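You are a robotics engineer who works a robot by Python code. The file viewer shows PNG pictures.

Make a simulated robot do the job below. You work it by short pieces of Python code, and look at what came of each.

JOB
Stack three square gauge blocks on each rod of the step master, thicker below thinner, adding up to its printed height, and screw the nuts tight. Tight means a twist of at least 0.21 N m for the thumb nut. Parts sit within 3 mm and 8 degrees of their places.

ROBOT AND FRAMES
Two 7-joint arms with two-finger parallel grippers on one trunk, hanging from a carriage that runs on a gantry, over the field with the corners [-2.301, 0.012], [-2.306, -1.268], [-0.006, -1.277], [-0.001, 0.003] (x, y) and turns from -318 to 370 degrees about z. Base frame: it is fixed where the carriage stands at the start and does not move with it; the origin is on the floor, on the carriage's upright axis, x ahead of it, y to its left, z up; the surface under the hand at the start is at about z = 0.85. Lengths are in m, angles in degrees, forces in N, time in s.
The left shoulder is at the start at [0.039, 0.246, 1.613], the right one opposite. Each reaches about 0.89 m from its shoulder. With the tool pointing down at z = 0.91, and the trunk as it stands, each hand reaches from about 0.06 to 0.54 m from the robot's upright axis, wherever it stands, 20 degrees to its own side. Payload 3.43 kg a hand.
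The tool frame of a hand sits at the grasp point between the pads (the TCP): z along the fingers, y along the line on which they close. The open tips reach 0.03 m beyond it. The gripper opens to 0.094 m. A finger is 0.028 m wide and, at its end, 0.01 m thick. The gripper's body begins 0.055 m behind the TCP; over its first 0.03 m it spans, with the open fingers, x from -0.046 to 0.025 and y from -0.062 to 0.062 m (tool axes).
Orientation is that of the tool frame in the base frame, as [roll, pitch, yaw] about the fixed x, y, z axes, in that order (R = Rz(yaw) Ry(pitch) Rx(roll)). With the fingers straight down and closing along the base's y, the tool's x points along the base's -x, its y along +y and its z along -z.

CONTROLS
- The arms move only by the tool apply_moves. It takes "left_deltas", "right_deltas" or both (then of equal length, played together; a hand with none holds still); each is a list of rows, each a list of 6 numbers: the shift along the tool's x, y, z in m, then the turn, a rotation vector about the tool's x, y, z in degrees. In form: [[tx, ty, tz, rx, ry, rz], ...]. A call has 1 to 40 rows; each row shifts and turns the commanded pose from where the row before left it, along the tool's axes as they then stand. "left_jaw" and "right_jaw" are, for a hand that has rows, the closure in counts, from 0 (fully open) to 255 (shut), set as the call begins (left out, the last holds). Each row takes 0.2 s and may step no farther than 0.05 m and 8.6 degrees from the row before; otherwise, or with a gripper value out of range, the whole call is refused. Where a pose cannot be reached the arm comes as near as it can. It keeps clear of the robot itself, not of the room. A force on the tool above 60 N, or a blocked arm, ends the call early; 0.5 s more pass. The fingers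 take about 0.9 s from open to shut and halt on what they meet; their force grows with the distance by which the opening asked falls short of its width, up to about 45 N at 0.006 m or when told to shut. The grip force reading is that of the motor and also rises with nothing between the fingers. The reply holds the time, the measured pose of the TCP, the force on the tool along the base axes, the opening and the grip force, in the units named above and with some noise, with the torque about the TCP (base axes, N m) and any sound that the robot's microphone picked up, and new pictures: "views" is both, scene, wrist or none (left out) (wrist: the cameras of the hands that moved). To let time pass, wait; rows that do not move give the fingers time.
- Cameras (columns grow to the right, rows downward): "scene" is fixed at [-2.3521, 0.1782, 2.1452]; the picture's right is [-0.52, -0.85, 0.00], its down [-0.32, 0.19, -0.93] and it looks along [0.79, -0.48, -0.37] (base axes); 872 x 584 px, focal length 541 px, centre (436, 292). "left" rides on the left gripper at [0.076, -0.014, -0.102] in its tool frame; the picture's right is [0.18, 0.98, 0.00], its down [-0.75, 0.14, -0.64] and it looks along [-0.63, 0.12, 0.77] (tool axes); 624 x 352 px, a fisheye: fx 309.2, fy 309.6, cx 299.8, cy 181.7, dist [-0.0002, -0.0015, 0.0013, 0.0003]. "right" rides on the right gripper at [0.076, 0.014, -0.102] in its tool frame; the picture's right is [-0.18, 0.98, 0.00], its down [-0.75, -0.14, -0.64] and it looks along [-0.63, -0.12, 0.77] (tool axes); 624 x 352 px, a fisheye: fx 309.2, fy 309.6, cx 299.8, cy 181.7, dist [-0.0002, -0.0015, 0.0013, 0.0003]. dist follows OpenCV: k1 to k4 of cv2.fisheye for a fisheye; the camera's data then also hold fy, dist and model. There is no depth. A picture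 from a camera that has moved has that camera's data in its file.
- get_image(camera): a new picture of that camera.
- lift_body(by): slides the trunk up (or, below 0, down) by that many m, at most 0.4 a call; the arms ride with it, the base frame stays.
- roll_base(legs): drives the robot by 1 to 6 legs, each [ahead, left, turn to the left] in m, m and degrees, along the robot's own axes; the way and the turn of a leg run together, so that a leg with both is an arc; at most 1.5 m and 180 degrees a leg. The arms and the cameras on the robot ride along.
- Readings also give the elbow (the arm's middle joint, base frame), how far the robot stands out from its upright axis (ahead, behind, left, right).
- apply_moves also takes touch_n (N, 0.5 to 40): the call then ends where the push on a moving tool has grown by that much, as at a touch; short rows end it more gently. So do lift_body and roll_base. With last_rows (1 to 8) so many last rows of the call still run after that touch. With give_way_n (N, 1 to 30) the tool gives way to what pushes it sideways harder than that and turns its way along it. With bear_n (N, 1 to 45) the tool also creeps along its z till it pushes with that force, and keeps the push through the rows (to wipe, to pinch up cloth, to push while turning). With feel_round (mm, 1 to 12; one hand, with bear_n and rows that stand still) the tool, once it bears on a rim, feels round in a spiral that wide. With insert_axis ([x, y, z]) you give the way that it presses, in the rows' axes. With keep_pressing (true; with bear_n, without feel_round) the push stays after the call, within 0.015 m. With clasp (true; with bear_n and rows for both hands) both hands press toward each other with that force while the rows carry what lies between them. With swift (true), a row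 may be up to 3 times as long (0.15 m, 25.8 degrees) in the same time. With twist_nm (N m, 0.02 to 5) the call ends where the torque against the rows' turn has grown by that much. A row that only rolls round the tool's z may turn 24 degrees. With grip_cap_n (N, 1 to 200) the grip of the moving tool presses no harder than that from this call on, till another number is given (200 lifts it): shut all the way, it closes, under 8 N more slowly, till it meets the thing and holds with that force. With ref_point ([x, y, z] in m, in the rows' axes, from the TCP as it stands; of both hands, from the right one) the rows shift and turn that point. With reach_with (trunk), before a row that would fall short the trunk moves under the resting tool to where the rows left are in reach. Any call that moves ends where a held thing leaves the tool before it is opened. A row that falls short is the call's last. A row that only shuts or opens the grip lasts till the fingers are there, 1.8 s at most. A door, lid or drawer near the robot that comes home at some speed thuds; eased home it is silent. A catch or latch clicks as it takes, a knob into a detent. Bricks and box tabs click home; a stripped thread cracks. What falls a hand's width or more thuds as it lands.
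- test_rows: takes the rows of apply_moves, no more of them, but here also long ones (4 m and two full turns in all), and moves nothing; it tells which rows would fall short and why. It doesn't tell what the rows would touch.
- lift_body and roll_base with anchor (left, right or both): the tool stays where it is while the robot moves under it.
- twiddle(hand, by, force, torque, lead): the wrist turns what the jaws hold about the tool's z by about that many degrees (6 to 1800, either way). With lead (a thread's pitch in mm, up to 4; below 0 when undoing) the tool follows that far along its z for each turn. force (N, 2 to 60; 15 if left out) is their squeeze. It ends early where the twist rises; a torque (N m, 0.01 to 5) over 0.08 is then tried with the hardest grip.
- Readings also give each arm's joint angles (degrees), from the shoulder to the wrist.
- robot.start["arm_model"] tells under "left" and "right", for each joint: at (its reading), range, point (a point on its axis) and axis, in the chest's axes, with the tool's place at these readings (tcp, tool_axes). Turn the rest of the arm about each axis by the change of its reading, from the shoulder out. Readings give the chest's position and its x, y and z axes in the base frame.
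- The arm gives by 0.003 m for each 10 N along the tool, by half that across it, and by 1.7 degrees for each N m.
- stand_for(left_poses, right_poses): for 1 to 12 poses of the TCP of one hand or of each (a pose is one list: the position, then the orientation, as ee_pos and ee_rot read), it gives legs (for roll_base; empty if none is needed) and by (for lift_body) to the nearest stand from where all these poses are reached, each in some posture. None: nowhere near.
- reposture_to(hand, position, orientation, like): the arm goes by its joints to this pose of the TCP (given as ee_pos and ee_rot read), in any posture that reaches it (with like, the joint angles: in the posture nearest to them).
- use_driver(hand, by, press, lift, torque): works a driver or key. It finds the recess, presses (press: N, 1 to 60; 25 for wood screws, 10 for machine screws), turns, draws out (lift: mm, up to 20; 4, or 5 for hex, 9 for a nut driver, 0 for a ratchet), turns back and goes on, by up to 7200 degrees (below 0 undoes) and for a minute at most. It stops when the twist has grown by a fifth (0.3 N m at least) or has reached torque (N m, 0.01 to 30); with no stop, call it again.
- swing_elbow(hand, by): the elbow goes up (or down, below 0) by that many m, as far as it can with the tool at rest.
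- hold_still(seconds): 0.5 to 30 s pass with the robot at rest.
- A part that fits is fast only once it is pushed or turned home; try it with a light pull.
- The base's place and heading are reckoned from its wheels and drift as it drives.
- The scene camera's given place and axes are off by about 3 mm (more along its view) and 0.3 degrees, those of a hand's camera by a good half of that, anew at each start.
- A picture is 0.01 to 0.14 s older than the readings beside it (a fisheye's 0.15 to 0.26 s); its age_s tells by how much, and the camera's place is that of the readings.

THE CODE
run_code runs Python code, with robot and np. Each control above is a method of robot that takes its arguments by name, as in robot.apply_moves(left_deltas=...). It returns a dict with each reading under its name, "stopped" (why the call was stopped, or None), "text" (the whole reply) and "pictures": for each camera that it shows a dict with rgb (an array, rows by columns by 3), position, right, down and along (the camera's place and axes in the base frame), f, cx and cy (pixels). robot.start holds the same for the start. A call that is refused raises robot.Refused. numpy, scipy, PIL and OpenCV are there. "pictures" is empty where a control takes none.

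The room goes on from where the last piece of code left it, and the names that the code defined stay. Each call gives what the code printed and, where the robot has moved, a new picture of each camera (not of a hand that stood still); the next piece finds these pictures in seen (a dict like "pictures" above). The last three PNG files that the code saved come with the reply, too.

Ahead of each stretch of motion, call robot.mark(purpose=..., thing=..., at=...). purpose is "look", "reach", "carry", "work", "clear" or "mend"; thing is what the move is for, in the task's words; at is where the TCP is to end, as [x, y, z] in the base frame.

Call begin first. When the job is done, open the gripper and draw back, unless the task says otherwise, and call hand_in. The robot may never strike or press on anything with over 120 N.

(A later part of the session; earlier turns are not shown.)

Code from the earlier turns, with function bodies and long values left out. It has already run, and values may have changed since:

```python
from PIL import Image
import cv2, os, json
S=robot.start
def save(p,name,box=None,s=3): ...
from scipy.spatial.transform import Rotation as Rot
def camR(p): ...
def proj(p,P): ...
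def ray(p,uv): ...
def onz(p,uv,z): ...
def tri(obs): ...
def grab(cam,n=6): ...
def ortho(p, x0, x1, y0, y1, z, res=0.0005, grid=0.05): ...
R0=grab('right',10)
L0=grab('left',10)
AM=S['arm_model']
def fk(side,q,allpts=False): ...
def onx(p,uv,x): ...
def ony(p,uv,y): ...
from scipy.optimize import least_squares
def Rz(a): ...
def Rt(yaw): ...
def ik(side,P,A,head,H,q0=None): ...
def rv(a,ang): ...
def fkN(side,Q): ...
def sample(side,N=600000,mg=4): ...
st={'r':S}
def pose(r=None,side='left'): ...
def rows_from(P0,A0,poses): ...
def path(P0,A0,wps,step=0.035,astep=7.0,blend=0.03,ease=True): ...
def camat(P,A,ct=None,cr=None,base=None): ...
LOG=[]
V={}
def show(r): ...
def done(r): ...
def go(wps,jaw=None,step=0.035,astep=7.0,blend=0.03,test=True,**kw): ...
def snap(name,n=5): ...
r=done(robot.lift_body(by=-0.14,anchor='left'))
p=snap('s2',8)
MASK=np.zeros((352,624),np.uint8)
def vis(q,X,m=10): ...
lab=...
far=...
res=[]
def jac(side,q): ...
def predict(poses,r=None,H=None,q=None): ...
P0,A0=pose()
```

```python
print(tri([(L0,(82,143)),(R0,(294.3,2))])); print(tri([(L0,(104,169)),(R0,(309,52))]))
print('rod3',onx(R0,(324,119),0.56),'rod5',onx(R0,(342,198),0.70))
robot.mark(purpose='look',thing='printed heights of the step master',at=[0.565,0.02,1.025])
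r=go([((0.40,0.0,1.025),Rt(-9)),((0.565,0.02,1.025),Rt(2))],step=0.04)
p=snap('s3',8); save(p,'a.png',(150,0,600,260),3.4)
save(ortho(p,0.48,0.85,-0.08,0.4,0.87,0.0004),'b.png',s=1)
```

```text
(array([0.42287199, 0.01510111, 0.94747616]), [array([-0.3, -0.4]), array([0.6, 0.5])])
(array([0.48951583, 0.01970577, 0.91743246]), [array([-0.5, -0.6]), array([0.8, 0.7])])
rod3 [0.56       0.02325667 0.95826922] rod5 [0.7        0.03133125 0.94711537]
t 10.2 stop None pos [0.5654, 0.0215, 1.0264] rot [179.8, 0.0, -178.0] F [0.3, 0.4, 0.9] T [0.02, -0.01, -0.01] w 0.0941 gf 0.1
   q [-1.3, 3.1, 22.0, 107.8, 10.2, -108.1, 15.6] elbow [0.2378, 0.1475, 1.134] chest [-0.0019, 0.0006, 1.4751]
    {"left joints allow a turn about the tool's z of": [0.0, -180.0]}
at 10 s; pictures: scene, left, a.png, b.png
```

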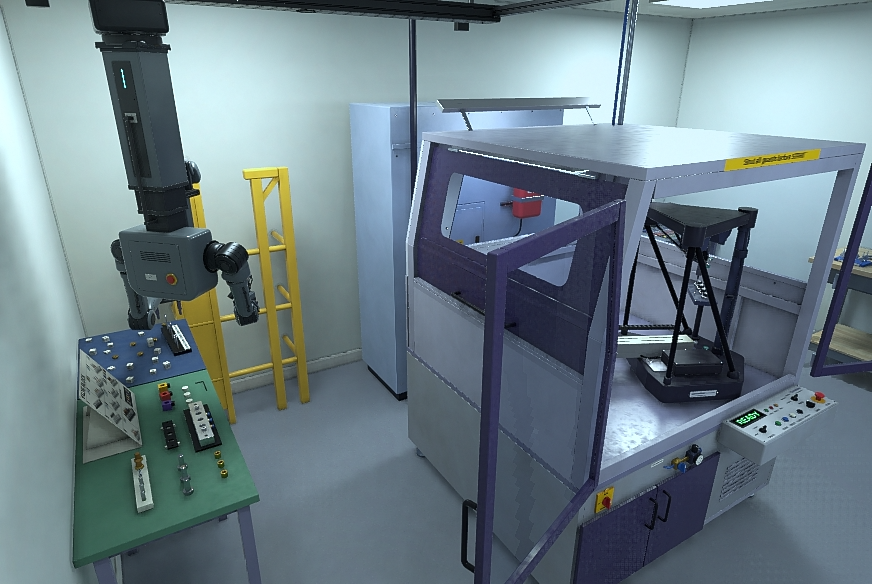

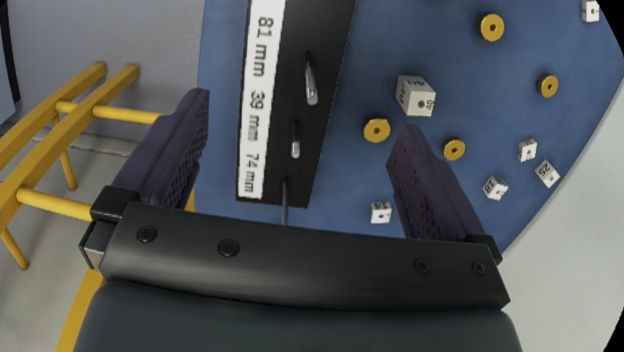

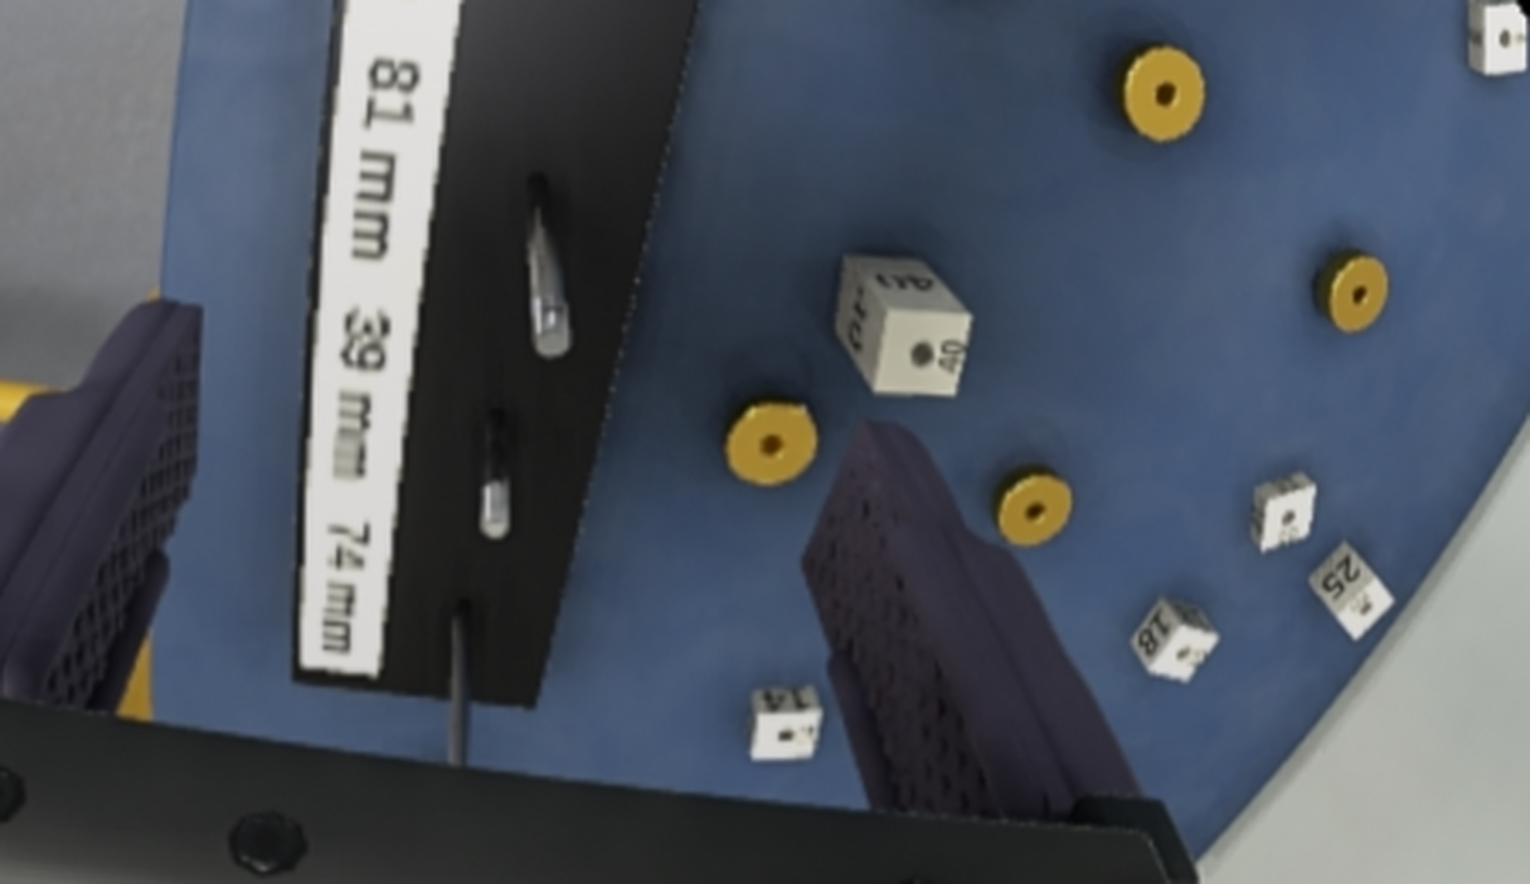

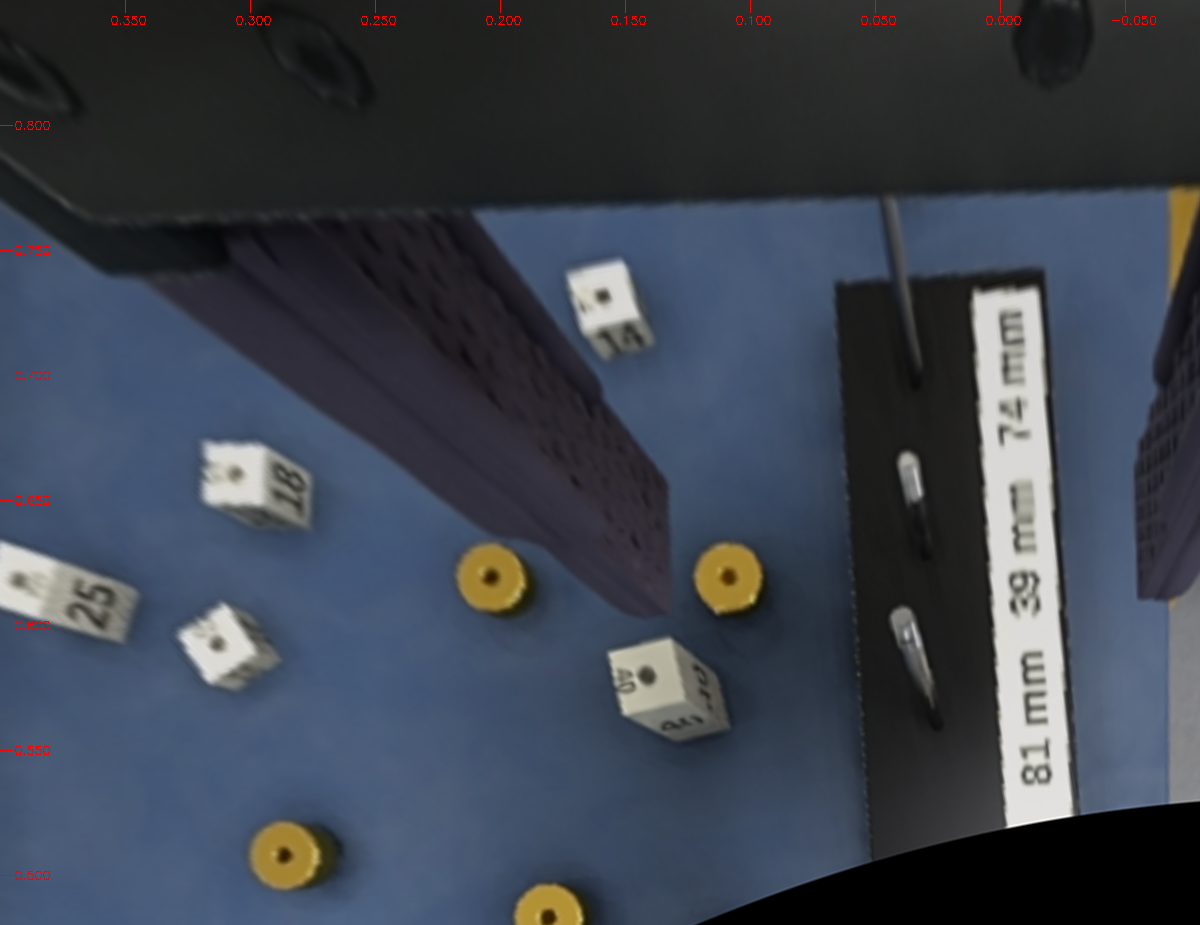

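```python
far=np.array([(0.788,0.399,.862),(0.75,0.33,.872),(0.595,0.33,.86)])
res=[]
for x in np.arange(0.6,0.74,0.02):
  for y in np.arange(0.2,0.345,0.02):
    for z in(0.96,0.98,1.0):
      for yw in(15,25,35,45):
        q=camat((x,y,z),Rt(yw)); v=vis(q,far)
        if min(v)>15: res.append((round(np.linalg.norm(far-q['position'],axis=1).max(),3),round(x,2),round(y,2),z,yw,v))
res.sort(); print(*res[:8],sep='\n')
P0,A0=pose(); _,x,y,z,yw,_=res[0]
ps=path(P0,A0,[((x,y,z),Rt(yw))])
print(robot.test_rows(left_deltas=rows_from(P0,A0,ps))['text'])
o=predict(ps)[-1]; print(o)
```

```text
(np.float64(0.274), np.float64(0.74), np.float64(0.3), 0.96, 45, [24, 81, 20])
(np.float64(0.296), np.float64(0.72), np.float64(0.3), 0.98, 45, [27, 73, 24])
(np.float64(0.301), np.float64(0.74), np.float64(0.28), 0.98, 45, [27, 67, 36])
(np.float64(0.303), np.float64(0.68), np.float64(0.32), 0.98, 45, [18, 21, 24])
(np.float64(0.304), np.float64(0.7), np.float64(0.3), 0.98, 45, [17, 54, 35])
(np.float64(0.306), np.float64(0.72), np.float64(0.28), 0.98, 35, [22, 72, 18])
(np.float64(0.307), np.float64(0.72), np.float64(0.28), 0.98, 45, [17, 75, 46])
(np.float64(0.311), np.float64(0.72), np.float64(0.3), 1.0, 45, [40, 74, 19])
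every row is in reach
(array([ 18.14725499,  26.51180545,  55.63111324,  54.78633104,
        16.13512028, -86.37566743,  14.52207164]), array([0.40065968, 0.1916134 , 1.20339784]), np.float64(2.482534153247273e-16))
at 10 s; pictures: scene
```

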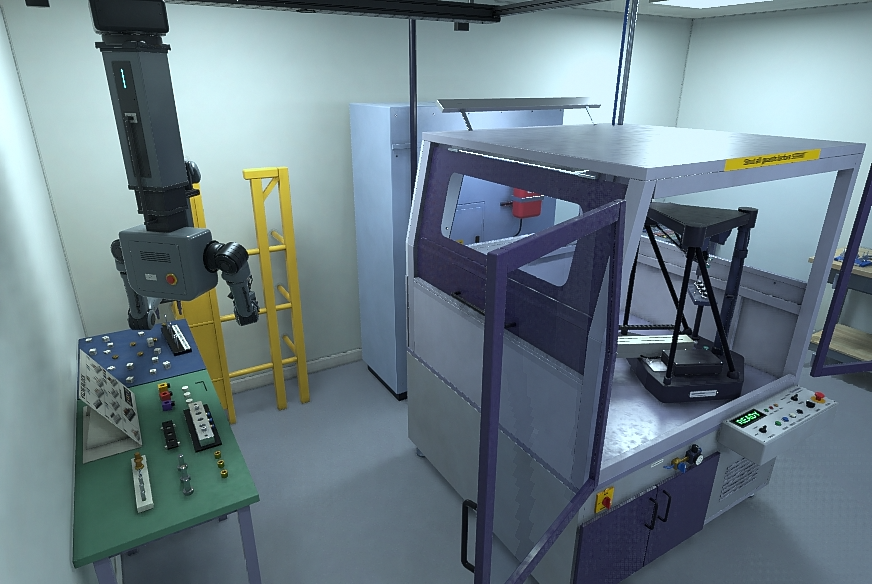

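```python
robot.mark(purpose='look',thing='numbers on the far gauge blocks',at=[0.735,0.295,0.965])
r=go([((0.60,0.09,1.02),Rt(12)),((0.735,0.295,0.965),Rt(45))],step=0.04)
p=snap('s4',8); save(p,'a.png',(100,0,624,260),3.0)
save(ortho(p,0.55,0.87,0.1,0.5,0.865,0.0003),'b.png',s=1)
```

```text
t 12.6 stop None pos [0.7364, 0.2942, 0.9621] rot [-179.9, -0.4, -135.1] F [1.0, -0.2, 0.1] T [0.01, 0.01, 0.03] w 0.0941 gf 0.1
   q [17.4, 25.4, 55.2, 57.5, 16.8, -88.2, 14.4] elbow [0.3939, 0.1887, 1.1988] chest [-0.0019, 0.0007, 1.4751]
    {"left joints allow a turn about the tool's z of": [310.0, -280.0]}
at 13 s; pictures: scene, left, a.png, b.png
```

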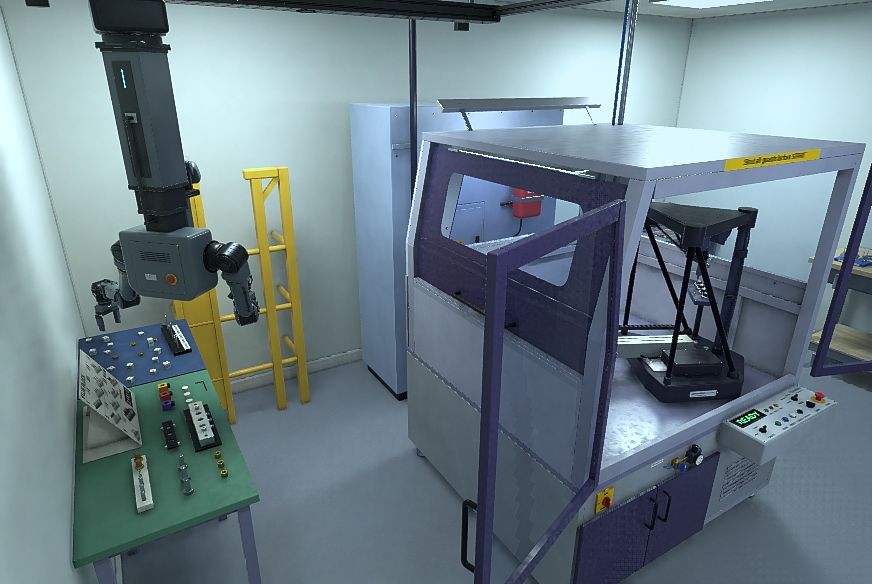

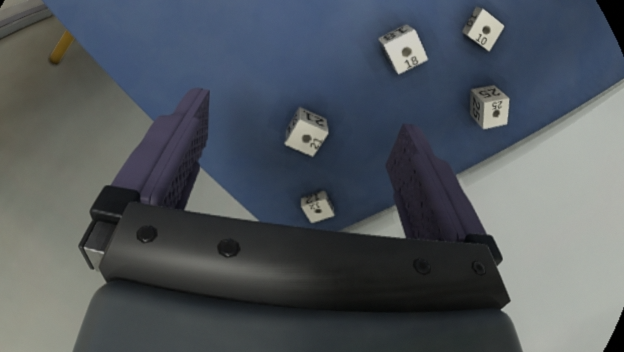

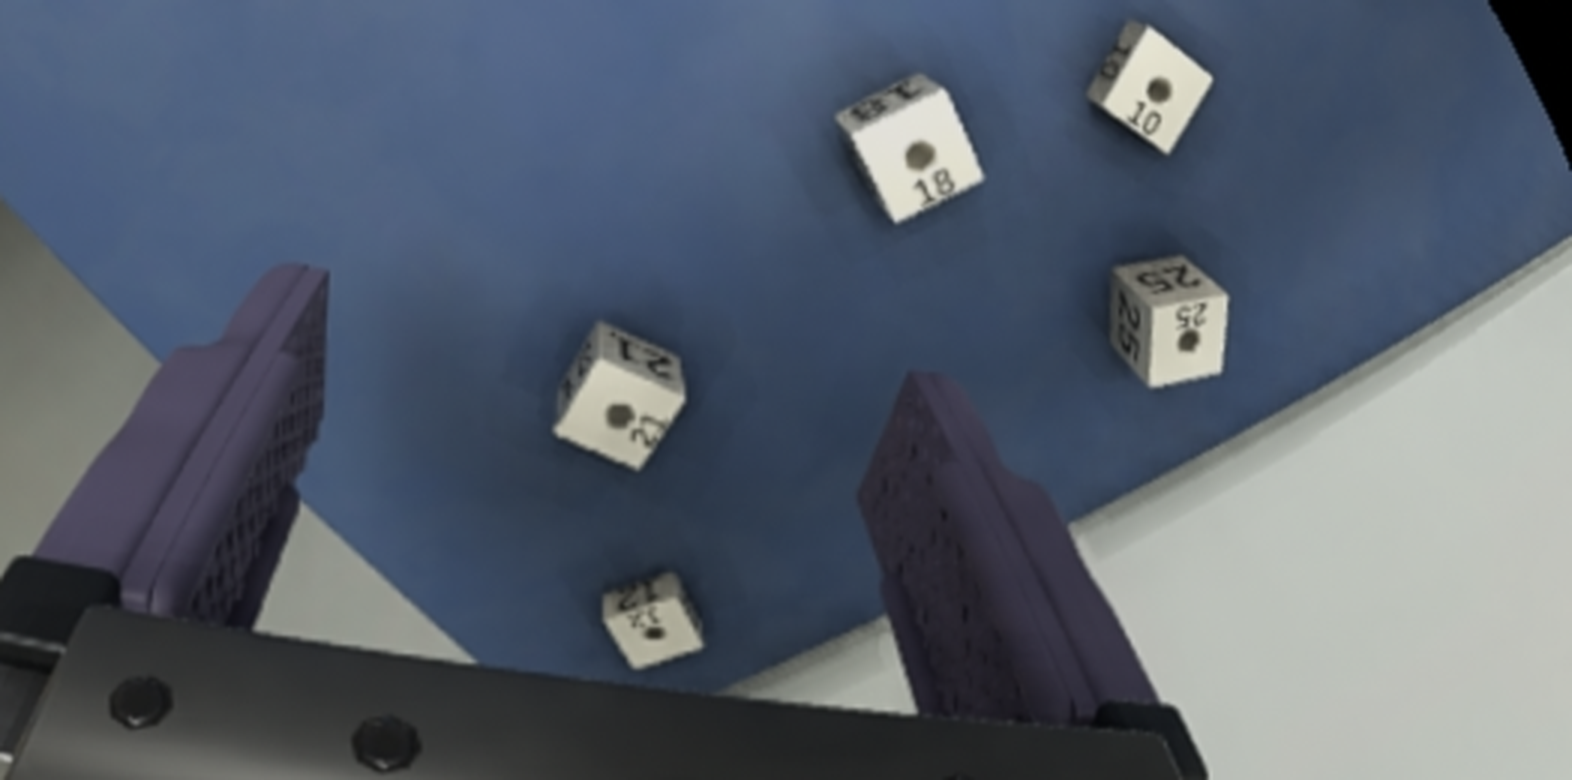

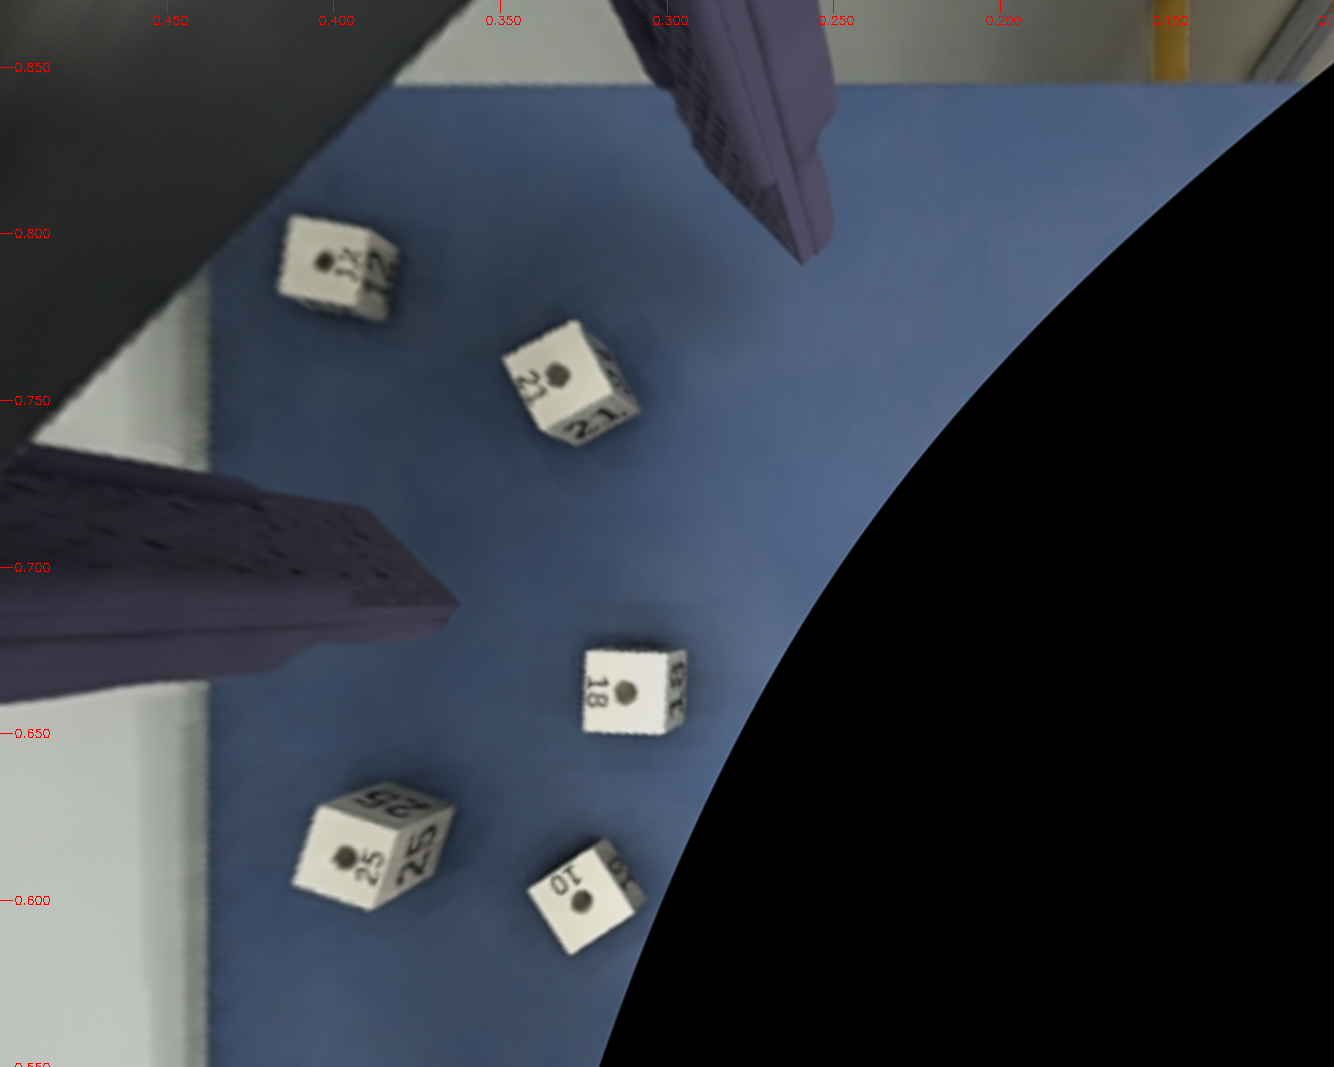

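```python
import itertools
BL=[40,30,25,24,23,22,21,19,18,16,14,12,10,9,8]; HT=[63,34,81,39,74]
def parts(rem,i):
    if i==5: yield []; return
    for c in itertools.combinations(rem,3):
        if sum(c)==HT[i]:
            for t in parts([b for b in rem if b not in c],i+1): yield [c]+t
for s in parts(BL,0): print(s)
from scipy.ndimage import map_coordinates, gaussian_filter1d
B={30:[0.273,0.090,20],16:[0.251,0.150,-5],19:[0.220,0.246,-32],8:[0.215,0.324,-7],24:[0.362,0.130,-4],22:[0.360,0.238,-17],23:[0.463,0.112,-33],9:[0.394,0.313,32],40:[0.572,0.133,15],14:[0.735,0.162,12],18:[0.662,0.311,0],10:[0.598,0.327,35],25:[0.614,0.390,-20],21:[0.756,0.331,28],12:[0.791,0.404,-9]}
ZT=0.85
def gray(p):
    if 'g' not in p: p['g']=p['rgb'][...,:2].astype(float).mean(-1)
    return p['g']
def samp(p,X,g=None):
    uv=proj(p,X); return map_coordinates(gray(p) if g is None else g,[uv[...,1],uv[...,0]],order=3 ,mode='nearest')
def patch(p,x,y,z,h=0.025,res=0.0002):
    return ortho(p,x-h,x+h-res/2,y-h,y+h-res/2,z,res,0)
def fit_top(p,x,y,yaw,z,w=0.0241,search=0.006):
    # coarse: template of bright square with dark hole
    res=0.0003; n=int((w/2+search+0.003)/res); g=np.arange(-n,n+1)*res; U,W=np.meshgrid(g,g,indexing='ij'); Rm=Rz(yaw)
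    X=np.stack([x+Rm[0,0]*U+Rm[0,1]*W,y+Rm[1,0]*U+Rm[1,1]*W,np.full_like(U,z)],-1); I=samp(p,X).astype(np.float32)
    m=int((w/2+0.0025)/res); g2=np.arange(-m,m+1)*res; a,b=np.meshgrid(g2,g2,indexing='ij')
    Tm=((abs(a)<w/2)&(abs(b)<w/2)).astype(np.float32)-2.0*(np.hypot(a,b)<0.0032).astype(np.float32)
    c=cv2.matchTemplate(I,cv2.GaussianBlur(Tm,(0,0),2),cv2.TM_CCOEFF_NORMED); i,j=np.unravel_index(c.argmax(),c.shape); sc=c.max()
    d=Rm[:2,:2]@np.array([(i+m-n)*res,(j+m-n)*res]); x+=d[0];y+=d[1]
    hw=w/2
    for it,rg in enumerate((0.0025,0.0018,0.0015)):
        ts=np.arange(-rg,rg+1e-9,0.0001); E=[]
        for k in range(4):
            nrm=Rz(yaw+90*k)[:,0]; tan=Rz(yaw+90*k)[:,1]; ss=np.linspace(-0.0095,0.0095,15)
            X=np.array([x,y,z])+nrm*(hw+ts)[None,:,None]+tan*ss[:,None,None]
            G=-gaussian_filter1d(samp(p,X),3,axis=1,order=1)
            for s_,gr in zip(ss,G):
                i=gr.argmax()
                if 0<i<len(ts)-1 and gr[i]>0.8: E.append((k,*(np.array([x,y,z])+nrm*(hw+ts[i])+tan*s_)[:2],gr[i]))
        E=np.array(E)
        if len(E)<20: return None
        def f(v):
            a=np.radians(v[2]+90*E[:,0]); return ((E[:,1]-v[0])*np.cos(a)+(E[:,2]-v[1])*np.sin(a)-v[3])*1000
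        s=least_squares(f,[x,y,yaw,hw],loss='cauchy',f_scale=0.2,x_scale=[1e-3,1e-3,1,1e-3]); x,y,yaw,hw=s.x
    hx,hy,hr=fit_circle(p,x,y,z,0.0032,1)
    return dict(x=x,y=y,yaw=yaw,w=2*hw,hx=hx,hy=hy,hr=hr,sc=float(sc),z=z,rms=float(np.median(abs(s.fun))))
def fit_circle(p,x,y,z,r,sign,g=None,rgs=(0.002,0.0015,0.001),angs=None):
    an=np.radians(np.arange(0,360,10) if angs is None else angs)
    for rg in rgs:
        ts=np.arange(-rg,rg+1e-9,0.0001); D=np.stack([np.cos(an),np.sin(an),0*an],-1)
        G=sign*gaussian_filter1d(samp(p,np.array([x,y,z])+D[:,None,:]*(r+ts)[None,:,None],g),3,axis=1,order=1)
        i=G.argmax(1); ok=(i>0)&(i<len(ts)-1); E=(np.array([x,y,z])+D*(r+ts[i])[:,None])[ok]
        if len(E)<8: return x,y,np.nan
        x,y,r=least_squares(lambda v:(np.hypot(E[:,0]-v[0],E[:,1]-v[1])-v[2])*1000,[x,y,r],loss='cauchy',f_scale=0.15,x_scale=1e-3).x
    return x,y,r
L0['r']={k:v for k,v in S.items() if k!='pictures'}; V['s0']=L0
OBS=[]
for n in ['s0','s1','s2','s3','s4']:
    p=V[n]
    for b,(x,y,yw) in B.items():
        z=ZT+b/1000; cs=np.array([[x,y,z]+Rz(yw+90*k)@[0.012,0.012,0] for k in range(4)])
        if min(vis(p,cs))<2: continue
        f=fit_top(p,x,y,yw,z)
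        if f: print(n,b,' '.join('%s %.4f'%kv for kv in f.items())); OBS.append((n,b,f))
```

```text
[(25, 24, 14), (16, 10, 8), (40, 22, 19), (18, 12, 9), (30, 23, 21)]
s0 30 x 0.2712 y 0.0889 yaw 20.9985 w 0.0243 hx 0.2714 hy 0.0887 hr 0.0031 sc 0.9268 z 0.8800 rms 0.1195
s0 22 x 0.3599 y 0.2387 yaw -16.9804 w 0.0247 hx 0.3602 hy 0.2384 hr 0.0027 sc 0.8964 z 0.8720 rms 0.1776
s0 9 x 0.3959 y 0.3173 yaw 31.8286 w 0.0248 hx 0.3961 hy 0.3174 hr 0.0027 sc 0.8983 z 0.8590 rms 0.1984
s1 30 x 0.2705 y 0.0887 yaw 21.5268 w 0.0238 hx 0.2704 hy 0.0887 hr 0.0033 sc 0.9037 z 0.8800 rms 0.0922
s1 16 x 0.2504 y 0.1503 yaw -9.1546 w 0.0241 hx 0.2506 hy 0.1502 hr 0.0033 sc 0.8522 z 0.8660 rms 0.0208
s1 19 x 0.2203 y 0.2467 yaw -29.8698 w 0.0241 hx 0.2202 hy 0.2467 hr 0.0033 sc 0.8625 z 0.8690 rms 0.1092
s1 22 x 0.3575 y 0.2380 yaw -16.3047 w 0.0245 hx 0.3576 hy 0.2376 hr 0.0027 sc 0.8916 z 0.8720 rms 0.1489
s2 24 x 0.3621 y 0.1298 yaw -7.9265 w 0.0243 hx 0.3619 hy 0.1295 hr 0.0031 sc 0.8814 z 0.8740 rms 0.1296
s2 22 x 0.3614 y 0.2387 yaw -16.7274 w 0.0245 hx 0.3615 hy 0.2382 hr 0.0030 sc 0.8789 z 0.8720 rms 0.0963
s2 9 x 0.3974 y 0.3168 yaw 32.2869 w 0.0244 hx 0.3972 hy 0.3165 hr 0.0028 sc 0.8768 z 0.8590 rms 0.2277
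s2 10 x 0.5954 y 0.3268 yaw 34.5296 w 0.0246 hx 0.5963 hy 0.3264 hr 0.0021 sc 0.7690 z 0.8600 rms 0.2498
s2 25 x 0.6147 y 0.3872 yaw -18.9175 w 0.0252 hx 0.6139 hy 0.3865 hr 0.0034 sc 0.7647 z 0.8750 rms 0.3058
s3 40 x 0.5724 y 0.1306 yaw 13.6663 w 0.0240 hx 0.5728 hy 0.1305 hr 0.0033 sc 0.8605 z 0.8900 rms 0.1026
s3 14 x 0.7376 y 0.1627 yaw 12.8650 w 0.0245 hx 0.7373 hy 0.1625 hr 0.0028 sc 0.8786 z 0.8640 rms 0.1220
s3 18 x 0.6617 y 0.3089 yaw -2.2646 w 0.0244 hx 0.6618 hy 0.3083 hr 0.0030 sc 0.8301 z 0.8680 rms 0.2216
s3 10 x 0.5965 y 0.3253 yaw 33.2694 w 0.0244 hx 0.5967 hy 0.3251 hr 0.0031 sc 0.8733 z 0.8600 rms 0.2419
s3 25 x 0.6158 y 0.3855 yaw -17.8362 w 0.0245 hx 0.6157 hy 0.3852 hr 0.0029 sc 0.8104 z 0.8750 rms 0.0928
s4 18 x 0.6628 y 0.3114 yaw -2.3052 w 0.0241 hx 0.6627 hy 0.3112 hr 0.0034 sc 0.8627 z 0.8680 rms 0.0900
s4 10 x 0.5974 y 0.3282 yaw 33.2082 w 0.0241 hx 0.5973 hy 0.3280 hr 0.0034 sc 0.8847 z 0.8600 rms 0.0878
s4 25 x 0.6167 y 0.3882 yaw -18.3456 w 0.0239 hx 0.6167 hy 0.3880 hr 0.0033 sc 0.8762 z 0.8750 rms 0.1032
s4 21 x 0.7555 y 0.3297 yaw 28.1933 w 0.0241 hx 0.7555 hy 0.3299 hr 0.0035 sc 0.8607 z 0.8710 rms 0.1004
s4 12 x 0.7933 y 0.4055 yaw -9.8472 w 0.0243 hx 0.7930 hy 0.4054 hr 0.0028 sc 0.8811 z 0.8620 rms 0.1191
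at 13 s; pictures: none, as the robot has not moved
```

```python
cts=[];crs=[]
for n,p in V.items():
    P,A=pose(p['r']); cts.append(A.T@(p['position']-P)); crs.append(camR(p)@A); print(n,np.round(cts[-1],4),np.round(Rot.from_matrix(crs[-1]@crs[0].T).as_rotvec(degrees=True),3))
CT0=np.mean(cts,0); CR0=Rot.from_matrix(np.array(crs)).mean().as_matrix(); print(CT0,CR0)
def yel(p):
    if 'yl' not in p: a=p['rgb'].astype(float); p['yl']=a[...,0]
    return p['yl']
N={'A':[0.482,0.186],'B':[0.508,0.296],'C':[0.622,0.110],'D':[0.622,0.209],'E':[0.795,0.04]}
ims=[]
for n,k in [('s0','A'),('s0','B'),('s2','B'),('s3','A'),('s3','B'),('s3','C'),('s3','D')]:
    p=V[n]; x,y=N[k]; z=0.86
    o=fit_circle(p,x,y,z,0.0145,-1,yel(p),rgs=(0.005,0.003,0.0015)); h=fit_circle(p,o[0],o[1],z,0.003,1,yel(p)); print(n,k,np.round(o,4),np.round(h,4)); ims.append(patch(p,o[0],o[1],z))
save(np.hstack(ims),'a.png',s=1)
save(V['s3'],'b.png',(270,30,340,240),6)
```

```text
s1 [ 0.0772 -0.0142 -0.1008] [-0. -0. -0.]
s2 [ 0.0765 -0.0139 -0.1017] [ 0.17  -0.076  0.093]
s3 [ 0.0769 -0.0164 -0.1011] [0.017 0.072 0.104]
s4 [ 0.0783 -0.0148 -0.1022] [0.11  0.02  0.035]
s0 [ 0.0761 -0.014  -0.1022] [-0.048  0.041  0.185]
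[ 0.07700956 -0.01465928 -0.10157882] [[ 1.83130093e-01  9.83088659e-01 -2.42154952e-04]
 [-7.53770264e-01  1.40254447e-01 -6.41996168e-01]
 [-6.31105188e-01  1.17751347e-01  7.66707808e-01]]
s0 A [0.483  0.1859 0.0141] [0.4831 0.1859 0.0028]
s0 B [0.5094 0.2958 0.0142] [0.5092 0.2952 0.0026]
s2 B [0.5118 0.3002 0.0139] [0.5118 0.2999 0.003 ]
s3 A [0.4829 0.1878 0.0139] [0.4829 0.1878 0.0033]
s3 B [0.5087 0.2975 0.014 ] [0.5087 0.2975 0.003 ]
s3 C [0.6243 0.1129 0.014 ] [0.6243 0.1127 0.0033]
s3 D [0.6241 0.2118 0.0139] [0.6243 0.2115 0.0031]
at 13 s; pictures: a.png, b.png
```

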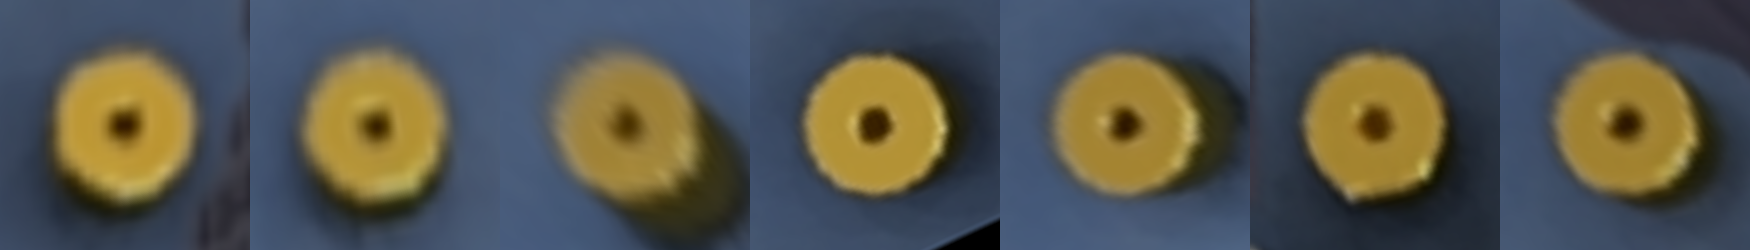

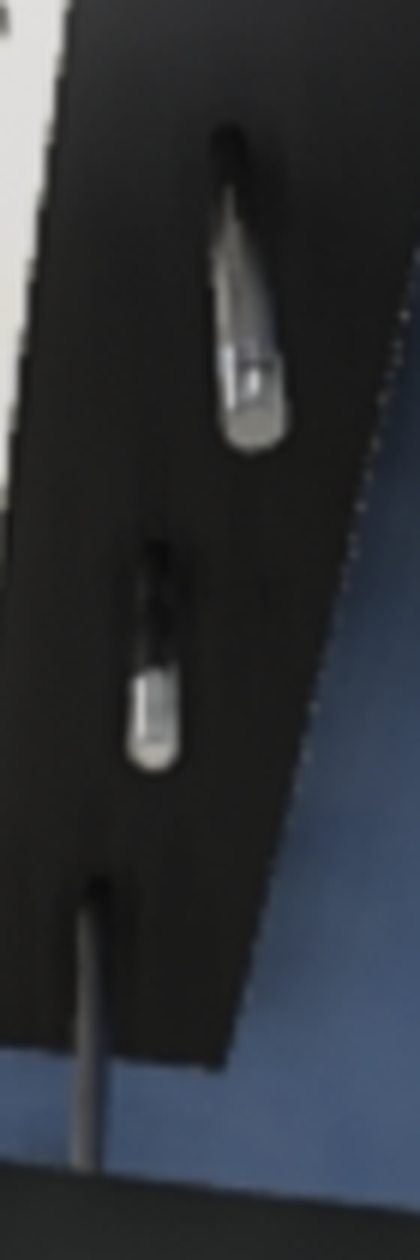

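```python
P0,A0=pose(S); p=S['pictures']['left']
CT0=np.array([0.076,-0.014,-0.102]); CR0=camR(p)@A0
u,_,vt=np.linalg.svd(CR0); CR0=u@vt
def toolof(p):
    M=camR(p); u,_,vt=np.linalg.svd(M); M=u@vt
    A=M.T@CR0; return np.array(p['position'])-A@CT0,A
for i in range(3):
    p=robot.get_image(camera='left')['pictures']['left']; P,A=toolof(p); print(p['position'],p['age_s'],P,Rot.from_matrix(A).as_euler('xyz',degrees=True))
for n,p in V.items():
    P,A=toolof(p); print(n,np.round(P,4),np.round(Rot.from_matrix(A).as_euler('xyz',degrees=True),2),p['r']['left_ee_pos'],p['r']['left_ee_rot'])
print(CR0)
# right camera is the mirror of the left: use it to pin the nominal axes
p=S['pictures']['right']; P,A=pose(S,'right'); print(camR(p)@A, A.T@(p['position']-P))
```

```text
[0.6918 0.2291 1.0649] 0.223 [0.73548168 0.2923001  0.96255911] [ 179.9619482    -0.2648418  -135.20182265]
[0.6918 0.2291 1.0649] 0.223 [0.73548168 0.2923001  0.96255911] [ 179.9619482    -0.2648418  -135.20182265]
[0.6918 0.2291 1.0649] 0.223 [0.73548168 0.2923001  0.96255911] [ 179.9619482    -0.2648418  -135.20182265]
s1 [0.224  0.2152 1.    ] [ 1.7974e+02 -8.0000e-02 -1.5012e+02] [0.2249, 0.2159, 1.0011] [179.9, -0.1, -150.0]
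s2 [ 0.3109 -0.0097  1.0008] [ 1.7971e+02 -1.0000e-02  1.6490e+02] [0.311, -0.0102, 1.0008] [179.9, -0.2, 164.9]
s3 [0.5647 0.0191 1.0255] [ 1.7976e+02  6.0000e-02 -1.7808e+02] [0.5654, 0.0215, 1.0264] [179.8, 0.0, -178.0]
s4 [0.7355 0.2923 0.9626] [ 179.96   -0.26 -135.2 ] [0.7364, 0.2942, 0.9621] [-179.9, -0.4, -135.1]
s0 [0.2724 0.2806 1.1369] [1.799e+02 1.000e-01 1.800e+02] [0.2725, 0.2806, 1.1367] [179.9, 0.1, 180.0]
[[ 0.184144    0.98289844  0.00128102]
 [-0.75452075  0.14219293 -0.64068682]
 [-0.62991223  0.11701207  0.76780125]]
[[-0.1848      0.98279938 -0.00121531]
 [-0.754      -0.14261924 -0.64115206]
 [-0.6303     -0.1175608   0.76740635]] [ 0.0784      0.01362143 -0.10232393]
at 13 s; pictures: none, as the robot has not moved
```

```python
r=done(robot.hold_still(seconds=0.5))
p=robot.get_image(camera='left')['pictures']['left']; P,A=toolof(p); print(p['position'],P,Rot.from_matrix(A).as_euler('xyz',degrees=True))
Pq,Aq=fk('left',r['left_joint angles']); C=np.array(r['chest axes']).T; print(C@Pq+r['chest position'],Rot.from_matrix(C@Aq).as_euler('xyz',degrees=True))
p=robot.get_image(camera='right')['pictures']['right']; P,A=pose(r,'right'); print(A.T@(p['position']-P))
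```

```text
t 13.1 stop None pos [0.7363, 0.2937, 0.9621] rot [-180.0, -0.4, -135.2] F [-0.5, -0.5, 0.2] T [0.03, 0.02, -0.03] w 0.0941 gf 0.1
   q [17.3, 25.3, 55.1, 57.7, 16.8, -88.1, 14.4] elbow [0.3939, 0.1887, 1.1988] chest [-0.0018, 0.0007, 1.4751]
    {'left_mean force': [0.26, -0.07, -0.07]}
[0.6915 0.2294 1.0645] [0.73517073 0.29285522 0.96231242] [ 1.79830453e+02 -1.73338746e-01 -1.35236099e+02]
[0.73536164 0.29407985 0.9645049 ] [ 1.79954304e+02 -1.62872668e-01 -1.35241026e+02]
[ 0.07665303  0.01381168 -0.1027    ]
at 13 s; pictures: scene
```

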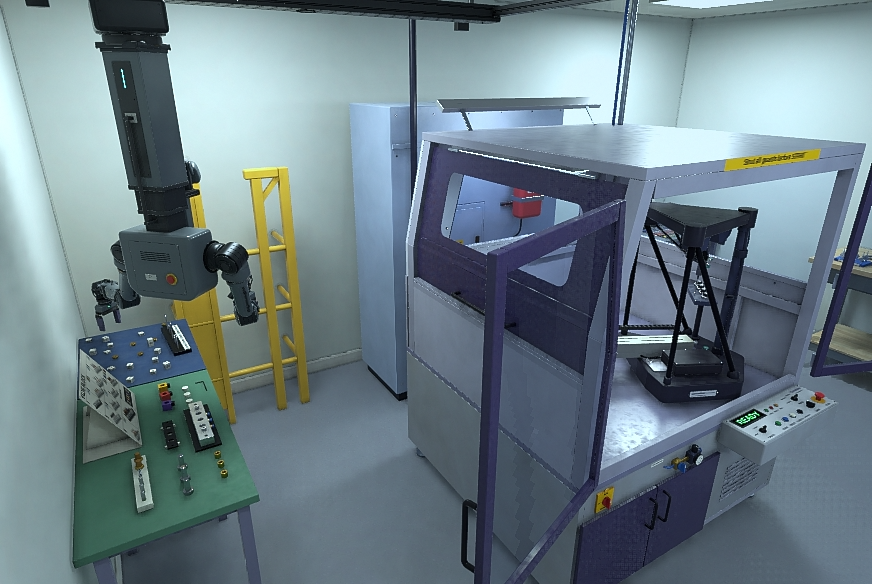

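```python
p=snap('s4b',8)
for n in('s4','s4b'):
    q=V[n]
    for b in(18,21,25,12,10):
        f=fit_top(q,*B[b],ZT+b/1000); print(n,b,np.round(proj(q,[f['x'],f['y'],f['z']]),2))
        if n=='s4b': OBS.append((n,b,f))
```

```text
s4 18 [406.14  51.84]
s4 21 [306.1  138.14]
s4 25 [495.81 113.34]
s4 12 [317.69 210.83]
s4 10 [485.91  29.98]
s4b 18 [405.97  49.11]
s4b 21 [305.44 135.43]
s4b 25 [495.74 111.41]
s4b 12 [316.87 209.01]
s4b 10 [485.82  27.91]
at 13 s; pictures: none, as the robot has not moved
```

```python
TC=camat([0,0,0],np.eye(3),base=V['s4b'])   # camera in tool axes
def draw(p,lines,box,s,name=None,cam=None):
    im=np.array(Image.fromarray(p['rgb']).crop(box).resize(((box[2]-box[0])*s,(box[3]-box[1])*s),Image.BICUBIC))
    for L in lines:
        L=np.array(L,float); X=np.concatenate([np.linspace(L[i],L[i+1],8) for i in range(len(L)-1)]) if len(L)>1 else L
        uv=(proj(cam or p,X)+0.5-box[:2])*s-0.5
        if len(L)>1: cv2.polylines(im,[np.round(uv*16).astype(np.int32)],False,(255,0,0),1,cv2.LINE_AA,4)
        else: cv2.circle(im,tuple(np.round(uv[0]).astype(int)),2,(255,0,0),-1)
    if name: Image.fromarray(im).save(name)
    return im
ls=[[(0.014,y,-0.03),(0.014,y,0.03),(-0.014,y,0.03),(-0.014,y,-0.03)] for y in(-0.047,0.047)]
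q=dict(V['s4b']); q['rgb']=np.clip((q['rgb']/255.)**0.6*255,0,255).astype(np.uint8)
a=draw(q,ls,(140,70,240,220),7,cam=TC); b=draw(q,ls,(370,100,470,250),7,cam=TC); save(np.hstack([a,b]),'a.png',s=1)
for n,b,f in OBS:
    if n=='s4b': print(b,{k:round(v,4) for k,v in f.items()})
```

```text
18 {'x': np.float64(0.6618), 'y': np.float64(0.3104), 'yaw': np.float64(-2.2417), 'w': np.float64(0.0241), 'hx': np.float64(0.6619), 'hy': np.float64(0.3103), 'hr': np.float64(0.0033), 'sc': 0.8579, 'z': 0.868, 'rms': 0.0988}
21 {'x': np.float64(0.7542), 'y': np.float64(0.3282), 'yaw': np.float64(27.967), 'w': np.float64(0.024), 'hx': np.float64(0.754), 'hy': np.float64(0.3281), 'hr': np.float64(0.0032), 'sc': 0.8595, 'z': 0.871, 'rms': 0.0941}
25 {'x': np.float64(0.616), 'y': np.float64(0.3874), 'yaw': np.float64(-18.5238), 'w': np.float64(0.0239), 'hx': np.float64(0.6161), 'hy': np.float64(0.3872), 'hr': np.float64(0.0032), 'sc': 0.8781, 'z': 0.875, 'rms': 0.1042}
12 {'x': np.float64(0.7923), 'y': np.float64(0.4039), 'yaw': np.float64(-10.2829), 'w': np.float64(0.0242), 'hx': np.float64(0.7927), 'hy': np.float64(0.4044), 'hr': np.float64(0.0033), 'sc': 0.8953, 'z': 0.862, 'rms': 0.1506}
10 {'x': np.float64(0.5966), 'y': np.float64(0.3276), 'yaw': np.float64(32.854), 'w': np.float64(0.0241), 'hx': np.float64(0.5965), 'hy': np.float64(0.3273), 'hr': np.float64(0.0033), 'sc': 0.8804, 'z': 0.86, 'rms': 0.0916}
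at 13 s; pictures: a.png
```

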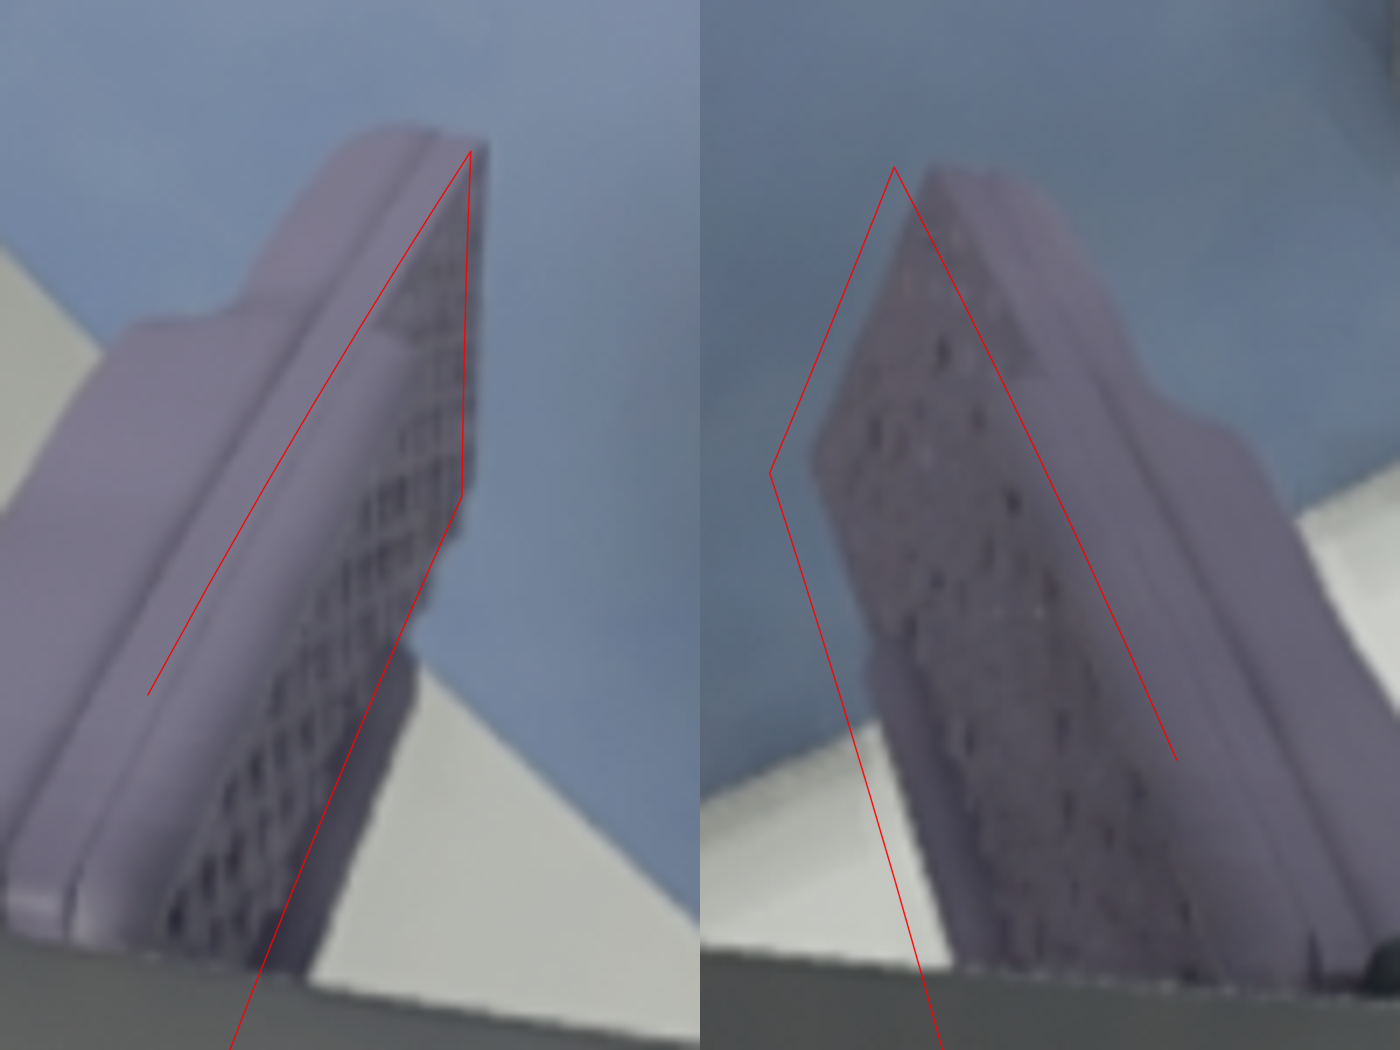

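```python
def jawc(w): return int(round(255*(1-w/0.094)))
st['cmd']=(np.array([0.7357,0.2934,0.9624]),Rot.from_euler('xyz',[179.95,-0.25,-135.2],degrees=True).as_matrix())
def blendp(a,b,k):
    return a[0]+(b[0]-a[0])*k, Rot.from_rotvec(Rot.from_matrix(b[1]@a[1].T).as_rotvec()*k).as_matrix()@a[1]
def go(wps,jaw=None,step=0.035,astep=7.0,blend=0.03,still=0,test=True,ease=True,wait0=0,**kw):
    P0,A0=st['cmd']; ps=[(P0,A0)]*wait0+path(P0,A0,wps,step,astep,blend,ease); ps+= [ps[-1]]*still; rows=rows_from(P0,A0,ps)
    if test:
        t=robot.test_rows(left_deltas=rows)
        if 'every row is in reach' not in t['text']: print(t['text']); raise RuntimeError('reach')
    if jaw is not None: kw['left_jaw']=int(jaw)
    r=done(robot.apply_moves(left_deltas=rows,**kw))
    st['cmd']=pose(r) if r['stopped'] else (np.array(ps[-1][0]),ps[-1][1])
    return r
def err():
    P,A=pose(); c=st['cmd']; p=robot.get_image(camera='left')['pictures']['left']; P2,A2=toolof(p)
    print('   read-cmd',np.round((P-c[0])*1000,1),np.round(Rot.from_matrix(A@c[1].T).as_rotvec(degrees=True),2),'cam-cmd',np.round((P2-c[0])*1000,1),np.round(Rot.from_matrix(A2@c[1].T).as_rotvec(degrees=True),2))
def snap(name,n=5):
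    p=grab('left',n); p['r']={k:v for k,v in st['r'].items() if k!='pictures'}; p['cmd']=st['cmd']; V[name]=p; return p
robot.mark(purpose='reach',thing='18 mm gauge block',at=[0.663,0.309,0.884])
r=go([((0.663,0.309,0.922),Rt(-2.2))],jaw=jawc(0.046),still=3); err()
p=snap('h18'); f=fit_top(p,0.663,0.309,-2.2,0.868); print(f); OBS.append(('h18',18,f))
save(p,'a.png',(150,0,500,240),4)
```

```text
t 15.3 stop None pos [0.6617, 0.3093, 0.9224] rot [-180.0, 0.5, 178.0] F [-0.4, -0.3, -0.1] T [-0.04, 0.0, -0.01] w 0.0462 gf 0.2
   q [6.9, 15.4, 65.0, 70.8, -6.7, -87.2, -15.9] elbow [0.3218, 0.191, 1.1589] chest [-0.0019, 0.0007, 1.4751]
    {'left_mean force': [0.05, 0.11, 0.35], "left joints allow a turn about the tool's z of": [280.0, -330.0]}
   read-cmd [-1.3  0.3  0.4] [-0.02 -0.5   0.2 ] cam-cmd [-0.6 -1.  -0.4] [ 0.   -0.62  0.27]
{'x': np.float64(0.6624992469909813), 'y': np.float64(0.3114924484933317), 'yaw': np.float64(-2.359804751787912), 'w': np.float64(0.023886300964262027), 'hx': np.float64(0.6624292658710274), 'hy': np.float64(0.3113240696703335), 'hr': np.float64(0.003566162275601734), 'sc': 0.8265579342842102, 'z': 0.868, 'rms': 0.10389220181823873}
at 15 s; pictures: scene, left, a.png
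```

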